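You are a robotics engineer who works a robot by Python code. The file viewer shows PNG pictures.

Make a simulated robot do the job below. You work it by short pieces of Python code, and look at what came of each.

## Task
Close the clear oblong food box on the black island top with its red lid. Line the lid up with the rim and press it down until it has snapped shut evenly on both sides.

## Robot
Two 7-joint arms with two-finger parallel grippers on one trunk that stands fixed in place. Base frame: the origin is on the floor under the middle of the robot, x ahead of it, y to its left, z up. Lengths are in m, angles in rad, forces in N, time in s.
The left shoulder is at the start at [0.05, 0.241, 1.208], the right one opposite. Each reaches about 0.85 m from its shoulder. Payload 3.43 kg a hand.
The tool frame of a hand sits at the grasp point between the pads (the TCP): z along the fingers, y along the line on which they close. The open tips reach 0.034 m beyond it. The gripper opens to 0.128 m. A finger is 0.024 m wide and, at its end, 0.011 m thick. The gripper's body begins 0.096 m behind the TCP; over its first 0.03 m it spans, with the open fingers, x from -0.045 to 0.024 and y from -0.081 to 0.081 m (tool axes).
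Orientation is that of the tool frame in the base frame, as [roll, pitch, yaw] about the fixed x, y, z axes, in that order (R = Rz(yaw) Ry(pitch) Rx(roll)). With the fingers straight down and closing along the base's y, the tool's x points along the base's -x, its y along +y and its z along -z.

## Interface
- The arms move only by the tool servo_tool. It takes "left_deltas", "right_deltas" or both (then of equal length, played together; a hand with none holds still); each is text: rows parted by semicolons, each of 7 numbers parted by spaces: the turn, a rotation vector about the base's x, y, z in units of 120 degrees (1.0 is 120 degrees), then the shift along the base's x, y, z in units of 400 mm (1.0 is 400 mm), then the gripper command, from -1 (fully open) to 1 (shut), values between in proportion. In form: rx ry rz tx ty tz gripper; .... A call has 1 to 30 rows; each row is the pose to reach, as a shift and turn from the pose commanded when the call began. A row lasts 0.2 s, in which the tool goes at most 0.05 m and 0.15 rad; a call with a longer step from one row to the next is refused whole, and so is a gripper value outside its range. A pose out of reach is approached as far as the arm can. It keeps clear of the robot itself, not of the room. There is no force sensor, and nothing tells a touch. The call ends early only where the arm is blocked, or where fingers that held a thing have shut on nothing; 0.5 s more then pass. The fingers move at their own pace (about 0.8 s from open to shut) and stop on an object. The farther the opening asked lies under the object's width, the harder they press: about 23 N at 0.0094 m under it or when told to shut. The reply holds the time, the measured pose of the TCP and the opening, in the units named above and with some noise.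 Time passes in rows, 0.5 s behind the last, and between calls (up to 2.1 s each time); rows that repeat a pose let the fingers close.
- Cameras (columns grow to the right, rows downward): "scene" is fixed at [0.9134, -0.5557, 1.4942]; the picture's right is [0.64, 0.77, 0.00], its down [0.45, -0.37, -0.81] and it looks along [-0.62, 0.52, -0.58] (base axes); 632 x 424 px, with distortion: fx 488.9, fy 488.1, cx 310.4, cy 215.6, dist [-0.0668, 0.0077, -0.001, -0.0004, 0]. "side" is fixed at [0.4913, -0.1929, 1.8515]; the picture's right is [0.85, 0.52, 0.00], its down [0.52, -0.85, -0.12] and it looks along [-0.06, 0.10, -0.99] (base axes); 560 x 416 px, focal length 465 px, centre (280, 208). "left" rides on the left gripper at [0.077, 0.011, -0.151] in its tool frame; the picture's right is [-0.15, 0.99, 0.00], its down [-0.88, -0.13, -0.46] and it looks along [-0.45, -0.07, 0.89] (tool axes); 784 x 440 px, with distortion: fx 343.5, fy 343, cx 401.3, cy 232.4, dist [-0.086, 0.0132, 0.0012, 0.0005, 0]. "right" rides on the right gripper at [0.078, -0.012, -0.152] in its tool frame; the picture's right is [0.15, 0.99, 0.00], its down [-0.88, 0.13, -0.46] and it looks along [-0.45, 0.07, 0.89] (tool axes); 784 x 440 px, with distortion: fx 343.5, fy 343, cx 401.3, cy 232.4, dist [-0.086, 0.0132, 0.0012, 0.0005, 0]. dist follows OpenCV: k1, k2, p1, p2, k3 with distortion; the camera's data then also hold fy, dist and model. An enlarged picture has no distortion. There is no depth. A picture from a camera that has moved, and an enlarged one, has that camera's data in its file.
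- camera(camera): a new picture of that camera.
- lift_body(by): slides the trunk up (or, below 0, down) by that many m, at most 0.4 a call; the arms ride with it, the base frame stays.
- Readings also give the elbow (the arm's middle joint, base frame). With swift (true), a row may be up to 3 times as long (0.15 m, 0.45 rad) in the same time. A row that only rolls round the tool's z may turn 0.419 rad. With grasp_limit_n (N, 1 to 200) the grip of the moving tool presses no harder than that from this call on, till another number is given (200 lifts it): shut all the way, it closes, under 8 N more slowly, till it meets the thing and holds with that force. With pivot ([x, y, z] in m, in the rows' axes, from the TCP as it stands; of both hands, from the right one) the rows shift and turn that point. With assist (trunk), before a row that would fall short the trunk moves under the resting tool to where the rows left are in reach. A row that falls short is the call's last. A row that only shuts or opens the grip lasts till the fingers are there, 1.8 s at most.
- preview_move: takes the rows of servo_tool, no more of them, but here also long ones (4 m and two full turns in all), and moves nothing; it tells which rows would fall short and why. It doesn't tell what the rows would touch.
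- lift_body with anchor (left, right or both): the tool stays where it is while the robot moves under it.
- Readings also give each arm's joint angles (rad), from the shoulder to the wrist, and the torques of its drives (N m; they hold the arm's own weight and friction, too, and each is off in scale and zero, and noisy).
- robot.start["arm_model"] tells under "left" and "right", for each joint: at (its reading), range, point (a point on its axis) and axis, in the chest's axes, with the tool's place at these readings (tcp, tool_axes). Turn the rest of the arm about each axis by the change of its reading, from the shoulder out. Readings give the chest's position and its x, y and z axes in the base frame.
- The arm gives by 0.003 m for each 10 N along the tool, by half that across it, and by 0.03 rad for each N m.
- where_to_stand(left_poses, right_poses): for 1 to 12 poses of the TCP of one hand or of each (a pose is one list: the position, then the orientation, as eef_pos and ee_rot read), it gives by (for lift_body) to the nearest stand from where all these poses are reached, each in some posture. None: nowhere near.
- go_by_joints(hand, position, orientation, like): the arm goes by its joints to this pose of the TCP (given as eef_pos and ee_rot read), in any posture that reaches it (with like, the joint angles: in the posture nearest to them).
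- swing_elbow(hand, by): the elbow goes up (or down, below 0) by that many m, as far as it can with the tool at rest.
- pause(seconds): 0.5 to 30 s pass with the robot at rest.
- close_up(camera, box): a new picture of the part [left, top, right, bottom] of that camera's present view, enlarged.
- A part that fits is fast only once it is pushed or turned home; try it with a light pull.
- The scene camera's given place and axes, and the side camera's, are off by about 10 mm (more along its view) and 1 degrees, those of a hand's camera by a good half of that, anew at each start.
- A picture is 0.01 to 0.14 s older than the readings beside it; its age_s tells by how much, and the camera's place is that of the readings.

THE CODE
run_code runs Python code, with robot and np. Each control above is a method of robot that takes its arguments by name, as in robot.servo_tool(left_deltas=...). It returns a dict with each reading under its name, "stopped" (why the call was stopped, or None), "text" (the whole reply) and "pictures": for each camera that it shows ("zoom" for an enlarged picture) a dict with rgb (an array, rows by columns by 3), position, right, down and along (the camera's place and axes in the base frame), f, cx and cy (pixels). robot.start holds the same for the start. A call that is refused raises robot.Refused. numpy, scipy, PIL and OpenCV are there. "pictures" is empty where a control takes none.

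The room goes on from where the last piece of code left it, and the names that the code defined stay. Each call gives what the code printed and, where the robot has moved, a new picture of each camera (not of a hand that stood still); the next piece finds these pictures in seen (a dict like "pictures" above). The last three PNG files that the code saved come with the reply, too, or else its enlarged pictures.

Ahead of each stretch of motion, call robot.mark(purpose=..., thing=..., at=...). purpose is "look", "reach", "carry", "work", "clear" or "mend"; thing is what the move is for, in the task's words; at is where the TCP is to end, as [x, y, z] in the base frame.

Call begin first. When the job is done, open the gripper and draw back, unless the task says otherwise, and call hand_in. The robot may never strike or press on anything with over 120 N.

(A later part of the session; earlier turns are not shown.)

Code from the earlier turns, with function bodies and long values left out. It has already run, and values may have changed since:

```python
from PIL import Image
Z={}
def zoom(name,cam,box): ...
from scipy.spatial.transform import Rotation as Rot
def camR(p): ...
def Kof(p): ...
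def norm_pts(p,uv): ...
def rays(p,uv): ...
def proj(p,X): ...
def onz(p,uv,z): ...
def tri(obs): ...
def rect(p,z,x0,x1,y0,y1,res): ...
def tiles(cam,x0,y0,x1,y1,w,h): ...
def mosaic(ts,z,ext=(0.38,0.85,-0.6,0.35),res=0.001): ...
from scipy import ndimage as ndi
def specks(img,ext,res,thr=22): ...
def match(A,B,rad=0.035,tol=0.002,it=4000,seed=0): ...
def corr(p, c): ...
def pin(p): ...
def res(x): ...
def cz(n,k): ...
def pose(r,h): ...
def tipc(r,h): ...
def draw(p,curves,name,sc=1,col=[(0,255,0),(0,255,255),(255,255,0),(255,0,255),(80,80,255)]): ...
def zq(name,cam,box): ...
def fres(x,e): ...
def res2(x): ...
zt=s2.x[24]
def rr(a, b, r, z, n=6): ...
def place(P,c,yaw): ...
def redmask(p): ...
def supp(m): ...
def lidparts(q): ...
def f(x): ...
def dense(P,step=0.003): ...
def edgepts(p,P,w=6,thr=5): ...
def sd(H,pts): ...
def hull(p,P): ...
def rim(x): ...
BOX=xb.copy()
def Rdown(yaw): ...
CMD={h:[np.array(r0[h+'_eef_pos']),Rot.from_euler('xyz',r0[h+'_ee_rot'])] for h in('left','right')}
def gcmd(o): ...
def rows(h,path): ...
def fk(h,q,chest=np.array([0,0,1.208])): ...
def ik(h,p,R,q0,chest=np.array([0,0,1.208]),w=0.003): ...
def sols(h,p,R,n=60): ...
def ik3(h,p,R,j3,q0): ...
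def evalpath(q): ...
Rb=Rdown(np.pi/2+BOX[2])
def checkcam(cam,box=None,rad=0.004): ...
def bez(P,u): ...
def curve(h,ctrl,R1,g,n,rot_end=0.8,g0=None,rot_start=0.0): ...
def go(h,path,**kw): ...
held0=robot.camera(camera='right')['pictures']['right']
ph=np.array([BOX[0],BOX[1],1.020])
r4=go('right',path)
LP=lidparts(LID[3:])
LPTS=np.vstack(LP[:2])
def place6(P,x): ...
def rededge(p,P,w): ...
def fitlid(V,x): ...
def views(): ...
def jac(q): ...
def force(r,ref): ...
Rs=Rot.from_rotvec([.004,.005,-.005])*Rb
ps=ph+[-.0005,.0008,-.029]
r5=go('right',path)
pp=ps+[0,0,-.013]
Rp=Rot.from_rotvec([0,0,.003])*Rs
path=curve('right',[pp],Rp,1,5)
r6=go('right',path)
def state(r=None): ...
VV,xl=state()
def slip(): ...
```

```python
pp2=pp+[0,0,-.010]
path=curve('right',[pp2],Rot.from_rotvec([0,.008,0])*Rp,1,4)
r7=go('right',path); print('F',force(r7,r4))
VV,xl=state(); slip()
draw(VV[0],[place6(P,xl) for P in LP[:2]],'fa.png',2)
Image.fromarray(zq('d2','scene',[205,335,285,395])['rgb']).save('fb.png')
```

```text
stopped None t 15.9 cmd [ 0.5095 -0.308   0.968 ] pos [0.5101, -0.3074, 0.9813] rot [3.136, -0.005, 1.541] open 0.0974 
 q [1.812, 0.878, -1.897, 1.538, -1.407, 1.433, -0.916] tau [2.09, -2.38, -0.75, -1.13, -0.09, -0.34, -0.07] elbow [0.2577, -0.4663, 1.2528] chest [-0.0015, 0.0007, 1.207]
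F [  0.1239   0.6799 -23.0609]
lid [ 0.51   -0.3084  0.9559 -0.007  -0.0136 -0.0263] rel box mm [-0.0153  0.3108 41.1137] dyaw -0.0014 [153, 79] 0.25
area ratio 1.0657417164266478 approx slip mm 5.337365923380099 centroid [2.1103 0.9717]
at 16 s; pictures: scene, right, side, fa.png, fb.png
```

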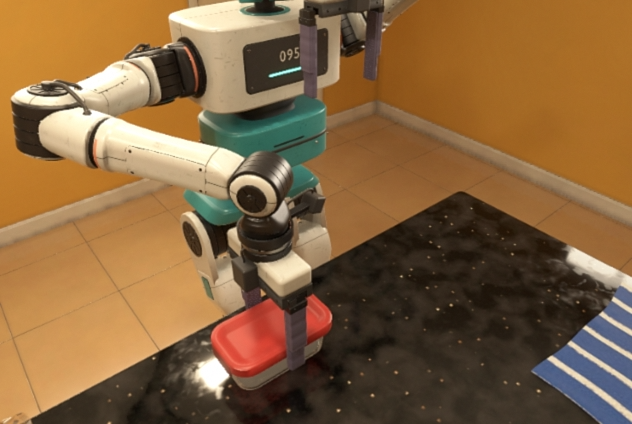

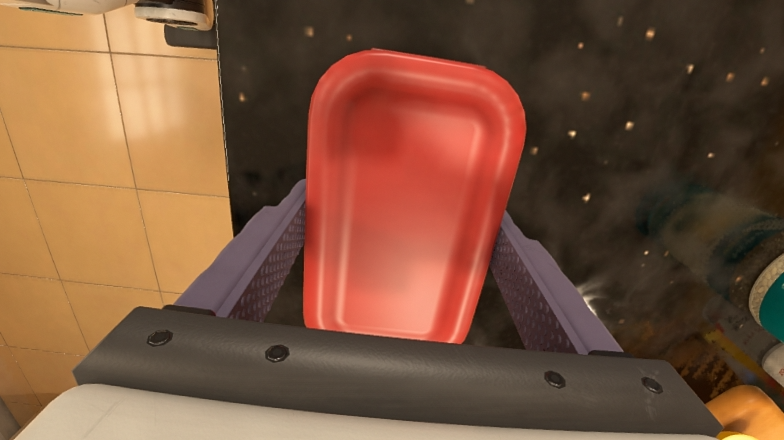

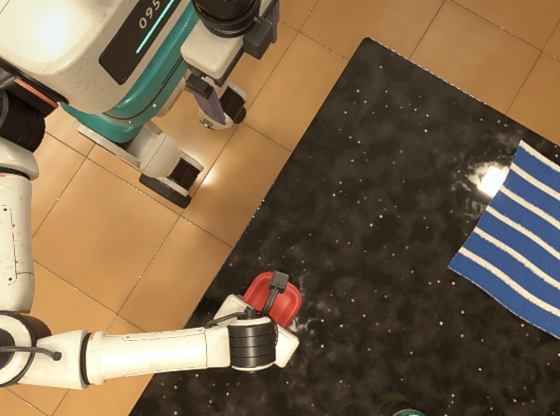

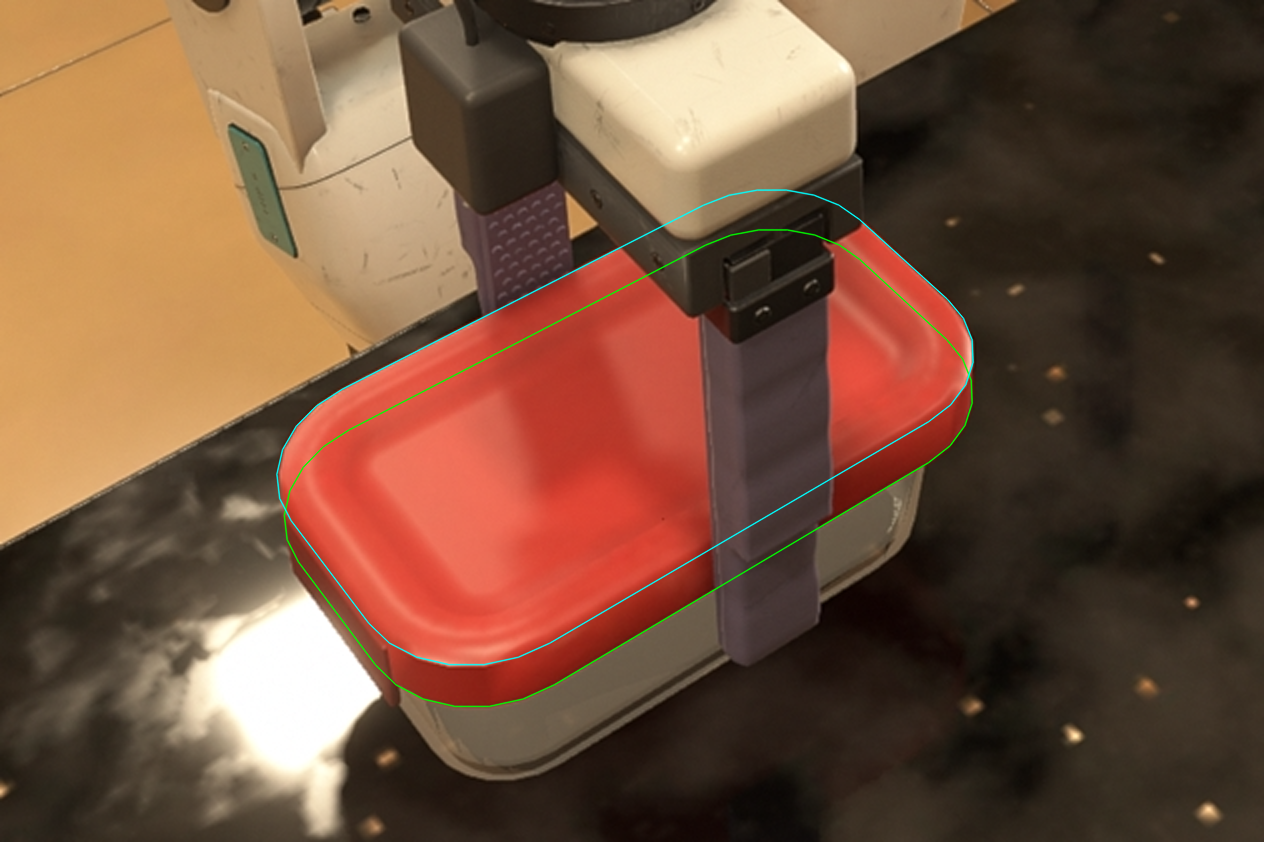

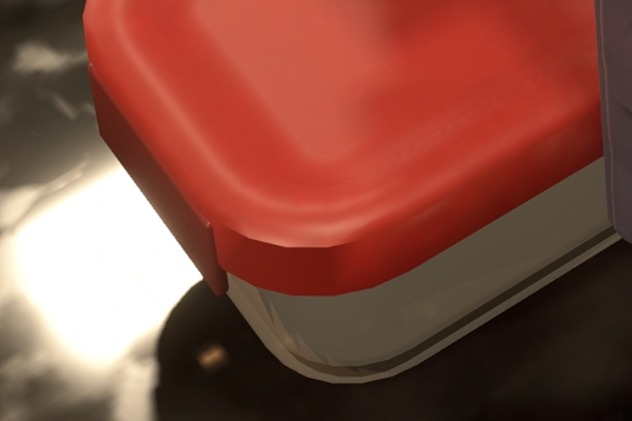

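```python
pu=np.array([.5098,-.3082,.987])
robot.mark(purpose='work',thing='red lid',at=[float(v) for v in pu])
r8=go('right',curve('right',[pu],Rot.from_rotvec([0,.002,0])*Rp,1,5)); print('F',force(r8,r4))
VV,xl=state(); slip()
Image.fromarray(np.hstack([Z['d2']['rgb'],zq('d3','scene',[205,335,285,395])['rgb']])).save('fb.png')
draw(VV[0],[place6(P,xl) for P in LP[:2]]+rim(BOX),'fa.png',2)
```

```text
stopped None t 17.3 cmd [ 0.5098 -0.3082  0.987 ] pos [0.51, -0.3082, 0.9855] rot [-3.134, -0.003, 1.547] open 0.0969 
 q [1.822, 0.874, -1.89, 1.532, -1.396, 1.459, -0.923] tau [13.97, -2.58, 6.5, -2.22, 0.04, 0.05, 0.13] elbow [0.2551, -0.4677, 1.2547] chest [0.0002, 0.0015, 1.2066]
F [-1.6427 -0.0833  2.9261]
lid [ 0.5099 -0.3096  0.9619 -0.0107 -0.0019 -0.0205] rel box mm [-0.0613 -0.8711 47.1581] dyaw 0.0043 [151, 79] 0.26
area ratio 1.0646294344924483 approx slip mm 5.248454777295733 centroid [2.1332 1.0143]
at 17 s; pictures: scene, right, side, fb.png, fa.png
```

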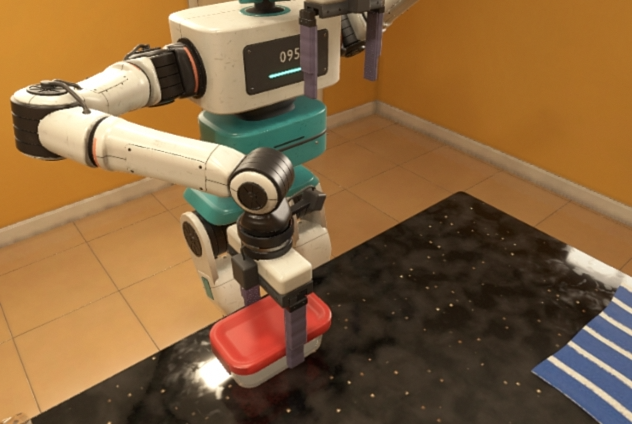

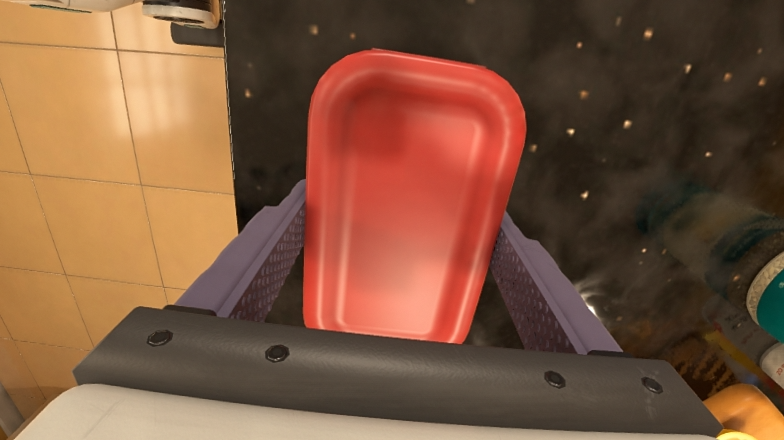

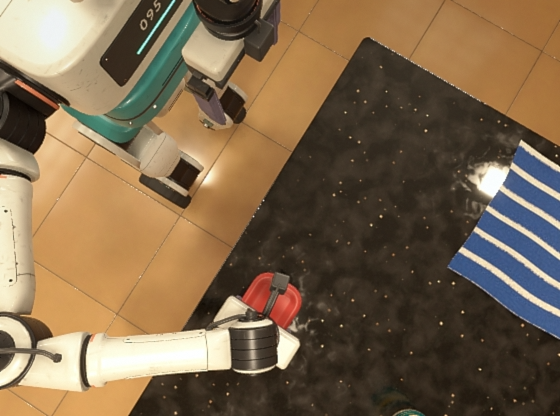

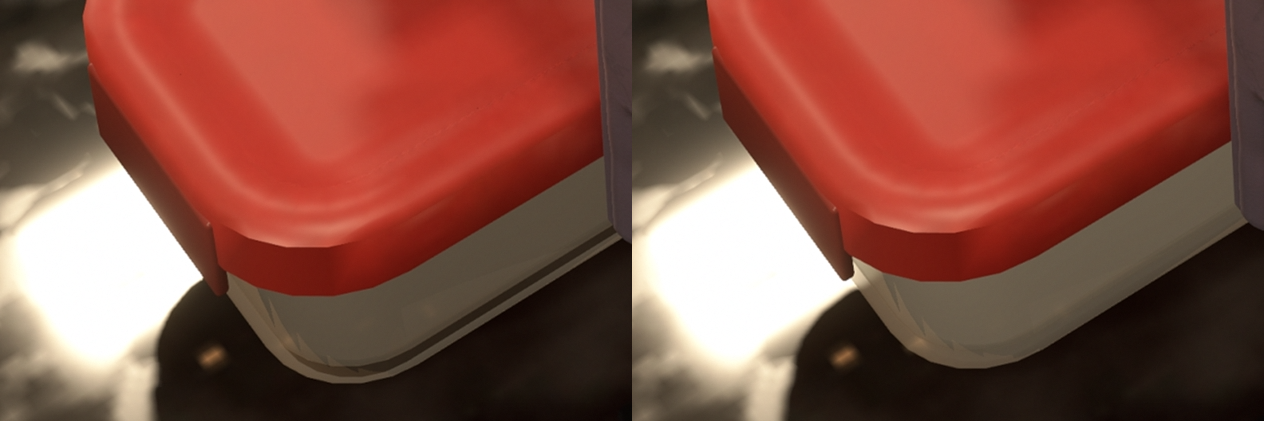

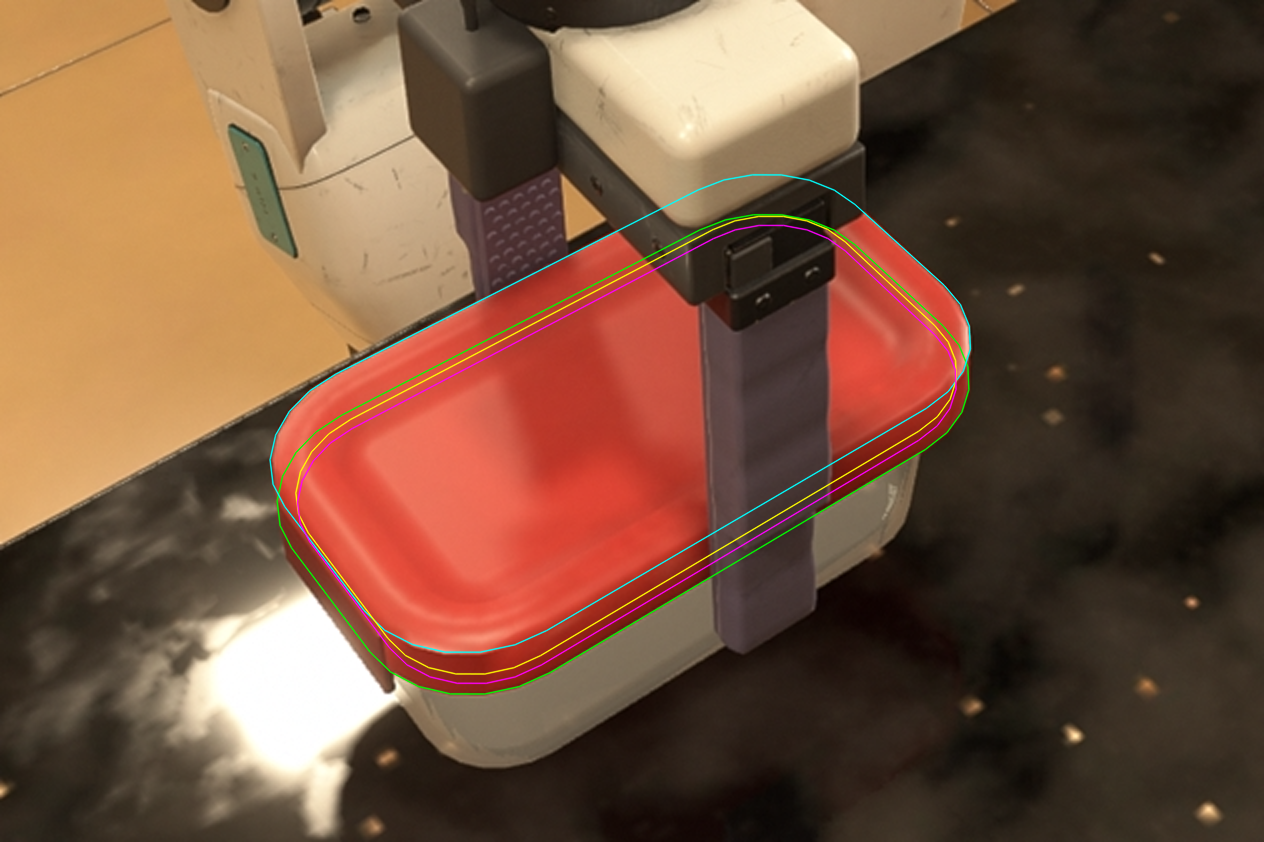

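```python
pd=np.array([.5098,-.3082,.9785]); Rd=CMD['right'][1]
robot.mark(purpose='carry',thing='closed food box',at=[float(v) for v in pd])
r9=go('right',curve('right',[pd],Rd,1,3)); print('F',force(r9,r4))
VV,xl=state()
if xl[2]-zt<0.0425:
    robot.mark(purpose='clear',thing='red lid',at=[.44,-.34,1.14])
    r10=go('right',[(pd,Rd,-1)])
    VV,xl=state(); fitlid(VV,xl)
    pr=checkcam('right'); fitlid([pr],xl); fitlid(VV+[pr],xl)
Image.fromarray(np.hstack([Z['d2']['rgb'],zq('d4','scene',[205,335,285,395])['rgb']])).save('fb.png')
draw(VV[0],[place6(P,np.r_[BOX[:2],zt+.0412,0,0,BOX[2]]) for P in LP[:2]],'fa.png',2)
```

```text
stopped None t 18.2 cmd [ 0.5098 -0.3082  0.9785] pos [0.5092, -0.3086, 0.9808] rot [-3.138, -0.003, 1.546] open 0.0969 
 q [1.81, 0.88, -1.892, 1.538, -1.407, 1.442, -0.923] tau [10.98, -2.83, 5.36, -2.04, -0.01, -0.37, 0.14] elbow [0.2593, -0.4681, 1.2512] chest [-0.0003, -0.0002, 1.2072]
F [ 0.1004  0.9768 -3.7858]
lid [ 0.5097 -0.3102  0.9562 -0.0078 -0.0078 -0.0219] rel box mm [-0.2546 -1.4686 41.4355] dyaw 0.0029 [150, 79] 0.25
stopped None t 19.0 cmd [ 0.5098 -0.3082  0.9785] pos [0.5104, -0.3084, 0.977] rot [-3.138, -0.003, 1.546] open 0.1279 
 q [1.806, 0.881, -1.894, 1.541, -1.41, 1.436, -0.922] tau [12.98, -2.47, 5.84, -1.93, 0.13, 0.13, 0.14] elbow [0.2601, -0.4694, 1.2534] chest [0.0002, -0.0002, 1.207]
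lid [ 0.5097 -0.31    0.9559 -0.0061 -0.0125 -0.0227] rel box mm [-0.2864 -1.2918 41.1579] dyaw 0.0021 [151, 80] 0.26
lid [ 0.5096 -0.3101  0.9558 -0.0035 -0.0118 -0.0249] rel box mm [-0.4137 -1.3472 41.0521] dyaw -0.0001 [151, 41, 80] 0.25
right 17 offset [-0.0011 -0.0005] scale 0.9956576467061322 rot 0.003989901856225566 at [ 0.6121 -0.2392]
lid [ 0.5099 -0.3093  0.9557 -0.0023  0.0155 -0.0283] rel box mm [-0.0525 -0.5381 40.9414] dyaw -0.0034 [175] 0.24
lid [ 0.51   -0.3098  0.9561 -0.0035 -0.0147 -0.0266] rel box mm [-0.0002 -1.0896 41.3504] dyaw -0.0018 [149, 40, 79, 174] 0.51
at 19 s; pictures: scene, right, side, fb.png, fa.png
```

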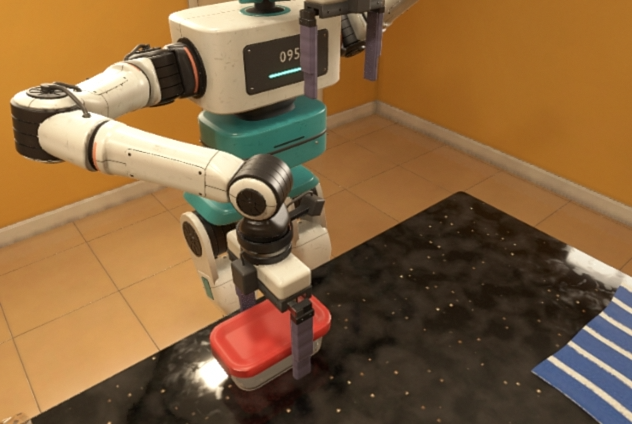

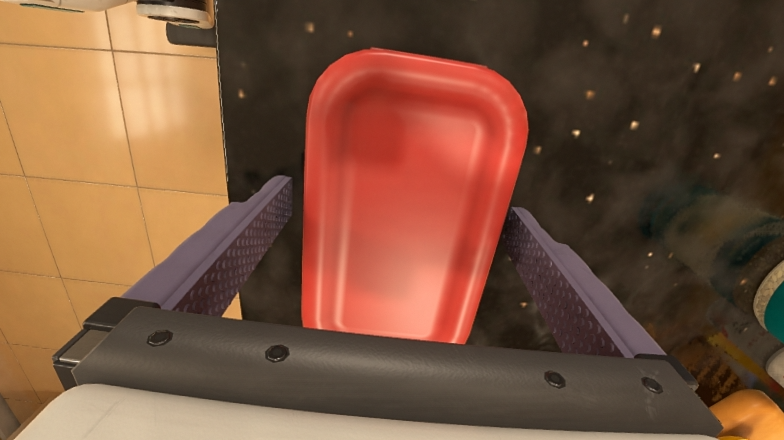

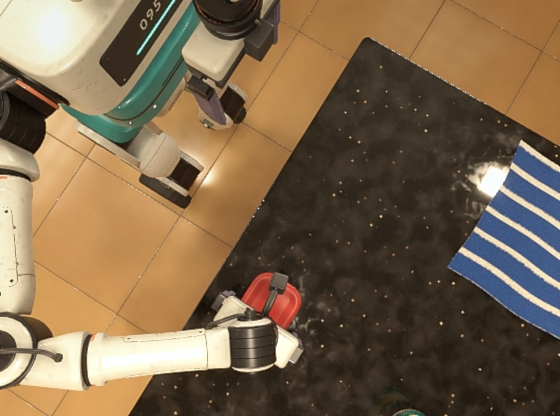

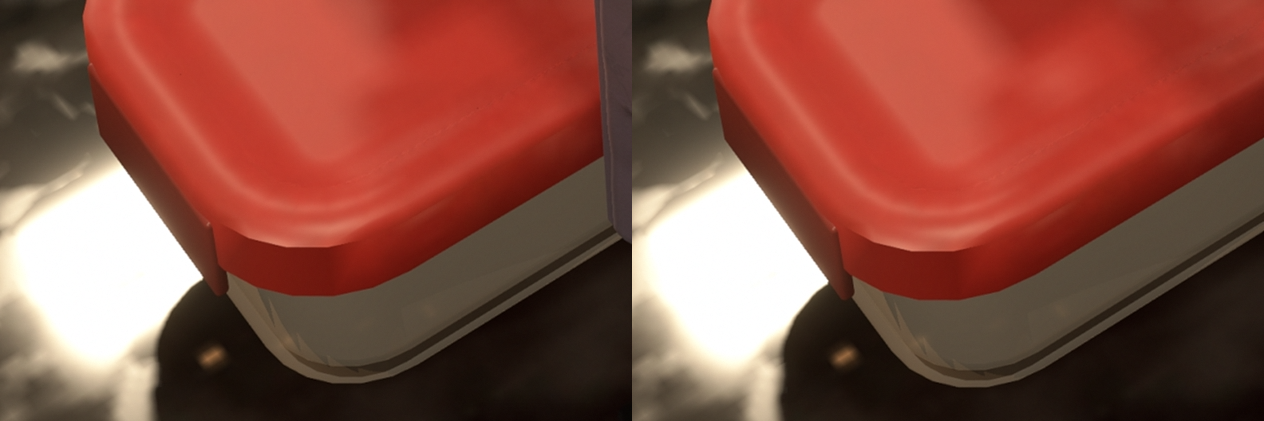

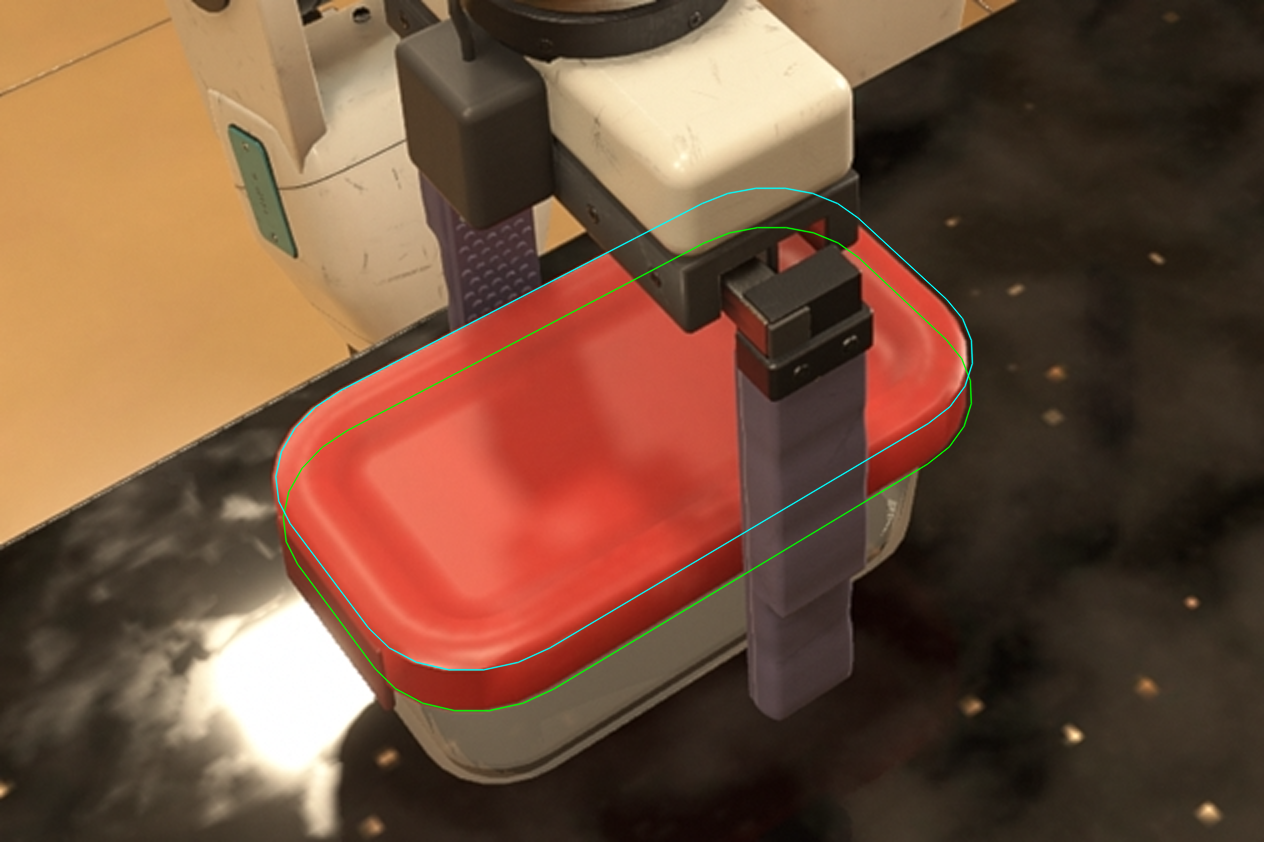

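```python
pe=np.array([.44,-.34,1.14])
path=curve('right',[pd+[0,0,.10],pd+[0,0,.12],pe],Rd,-1,8)
print([np.round(p,3).tolist() for p,_,_ in path])
r11=go('right',path)
VV,xl=state()
pr=checkcam('right'); fitlid([VV[0],pr],xl); fitlid(VV+[pr],xl); fitlid([VV[0]],xl)
Image.fromarray(VV[0]['rgb']).resize((1264,842),Image.LANCZOS).save('fb.png')
draw(VV[0],[place6(P,np.r_[xl[:3],0,0,xl[5]]) for P in LP[:2]],'fa.png',2)
uv=proj(pr,place6(LPTS,xl)); lo=uv.min(0)-25; hi=uv.max(0)+25
Image.fromarray(zq('e','right',[max(lo[0],0),max(lo[1],0),min(hi[0],784),min(hi[1],440)])['rgb']).save('fc.png')
```

```text
[[0.51, -0.308, 0.991], [0.51, -0.308, 1.013], [0.509, -0.309, 1.043], [0.503, -0.311, 1.075], [0.488, -0.318, 1.103], [0.467, -0.328, 1.122], [0.45, -0.336, 1.134], [0.44, -0.34, 1.14]]
stopped None t 20.9 cmd [ 0.44 -0.34  1.14] pos [0.441, -0.3395, 1.1401] rot [3.141, -0.005, 1.546] open 0.1279 
 q [2.133, 1.045, -1.773, 1.682, -1.255, 1.819, -0.897] tau [9.87, -4.98, 5.68, -3.07, 0.17, 0.15, 0.03] elbow [0.1978, -0.5006, 1.2949] chest [-0.0006, -0.0007, 1.2082]
lid [ 0.5095 -0.3098  0.9557 -0.0019 -0.0103 -0.0251] rel box mm [-0.5182 -1.0601 40.9716] dyaw -0.0003 [198, 172] 0.25
right 31 offset [-0.0007 -0.0006] scale 1.0012743728295133 rot 0.0004560707684837818 at [ 0.5428 -0.3286]
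lid [ 0.51   -0.3099  0.9563 -0.0031 -0.0125 -0.0235] rel box mm [-0.019  -1.1981 41.5775] dyaw 0.0013 [198, 117] 0.24
lid [ 0.5098 -0.3102  0.9563 -0.0068 -0.01   -0.0224] rel box mm [-0.1773 -1.4368 41.5627] dyaw 0.0025 [199, 103, 172, 117] 0.49
lid [ 0.5081 -0.309   0.9541  0.0001 -0.0052 -0.026 ] rel box mm [-1.8641 -0.2581 39.341 ] dyaw -0.0012 [198] 0.04
at 21 s; pictures: scene, right, side, fb.png, fa.png, fc.png
```

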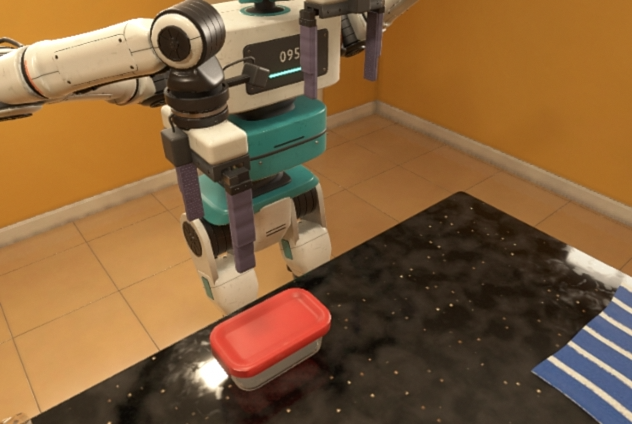

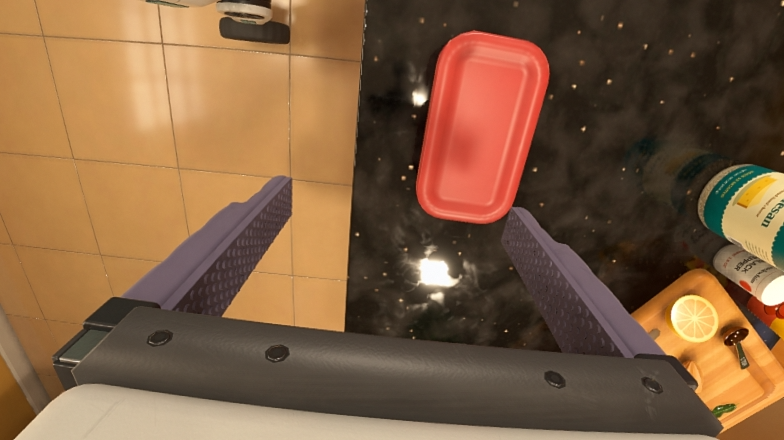

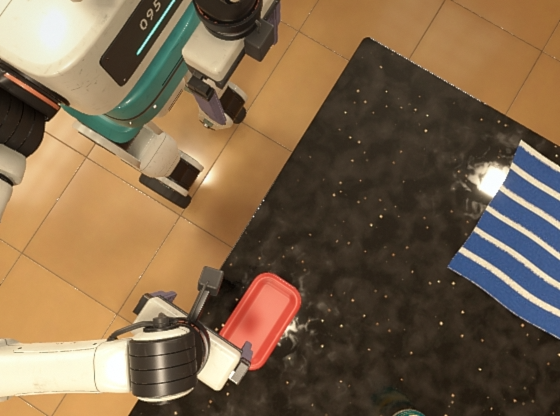

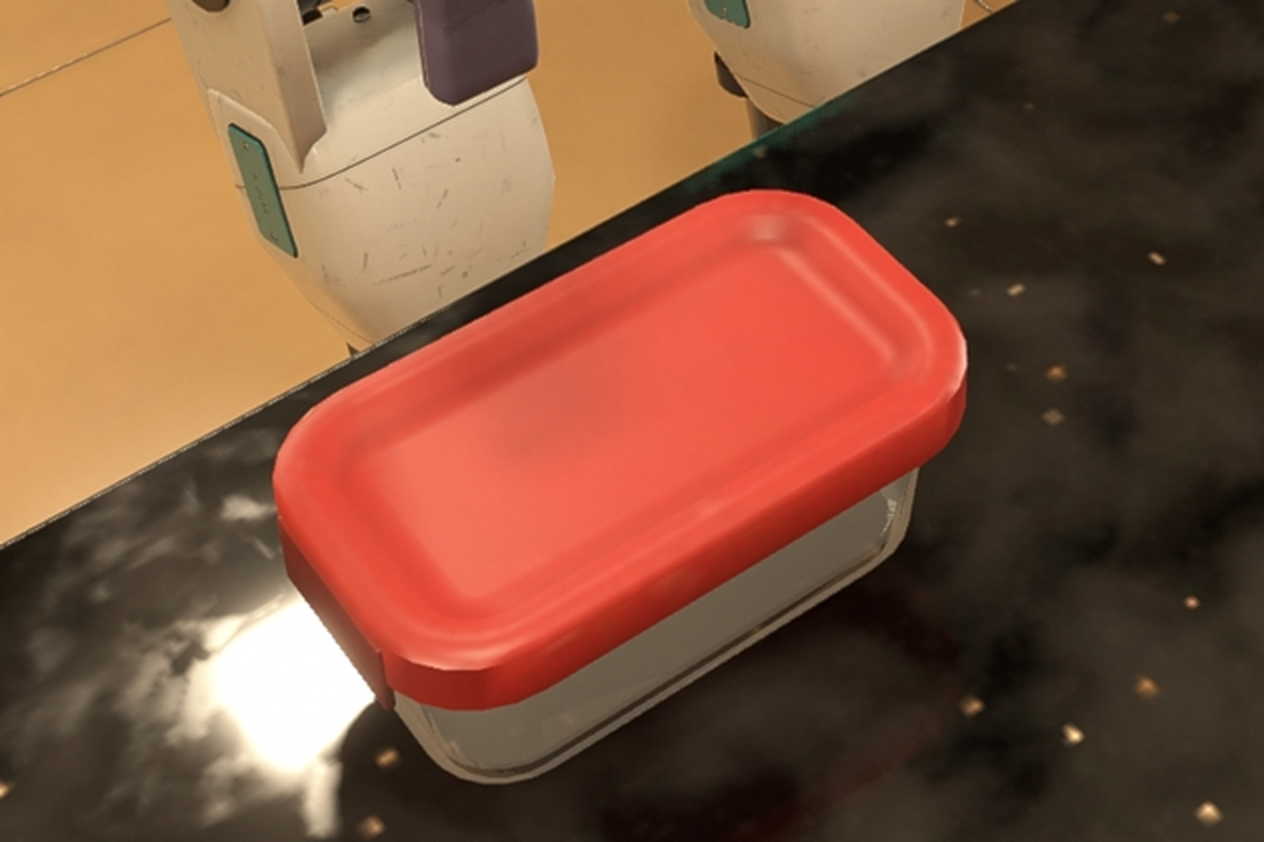

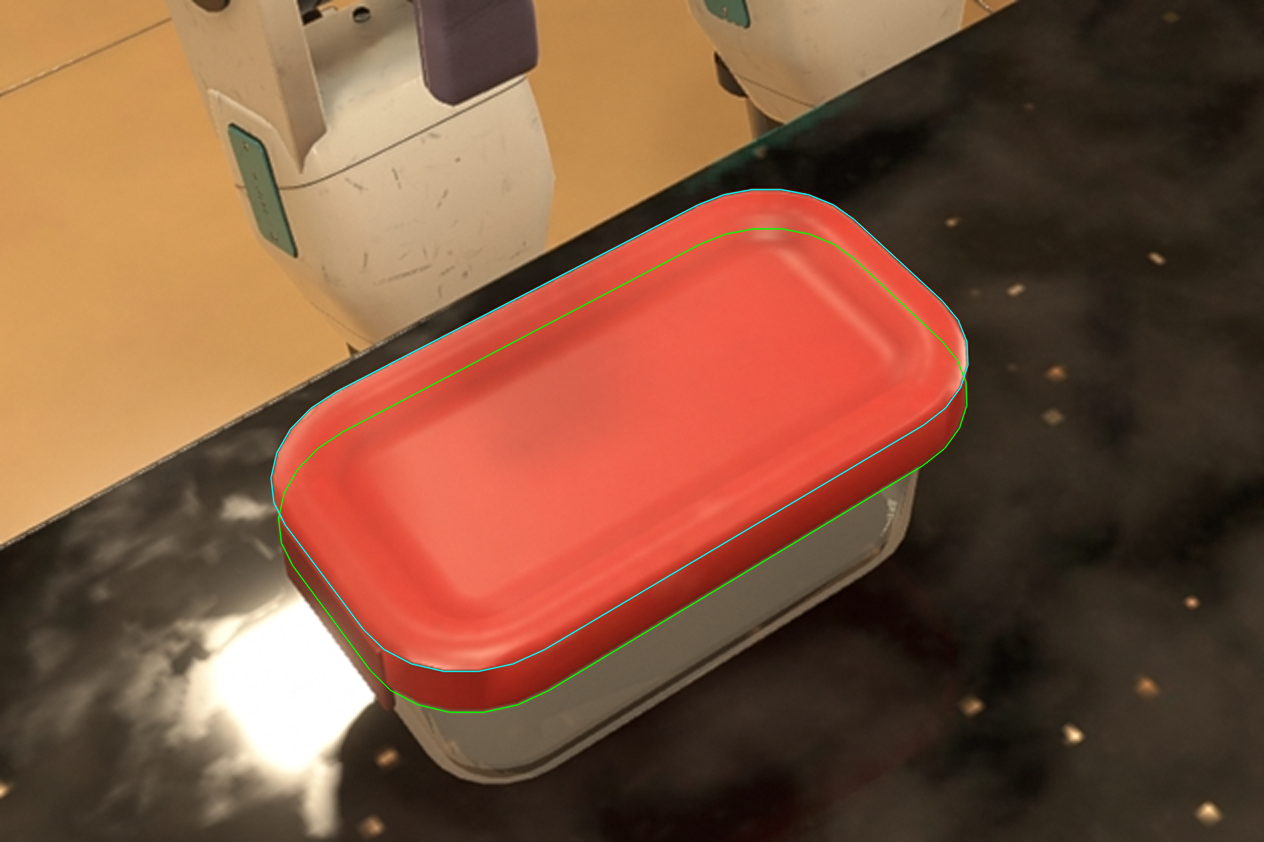

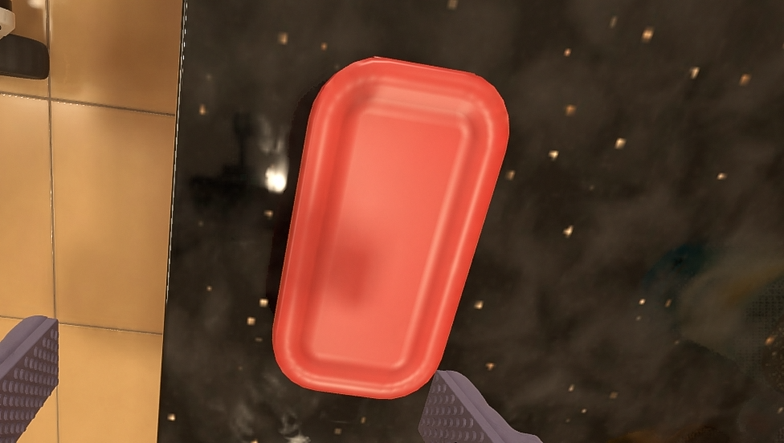

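Request:
hand_in()

```text
Handed in.
```

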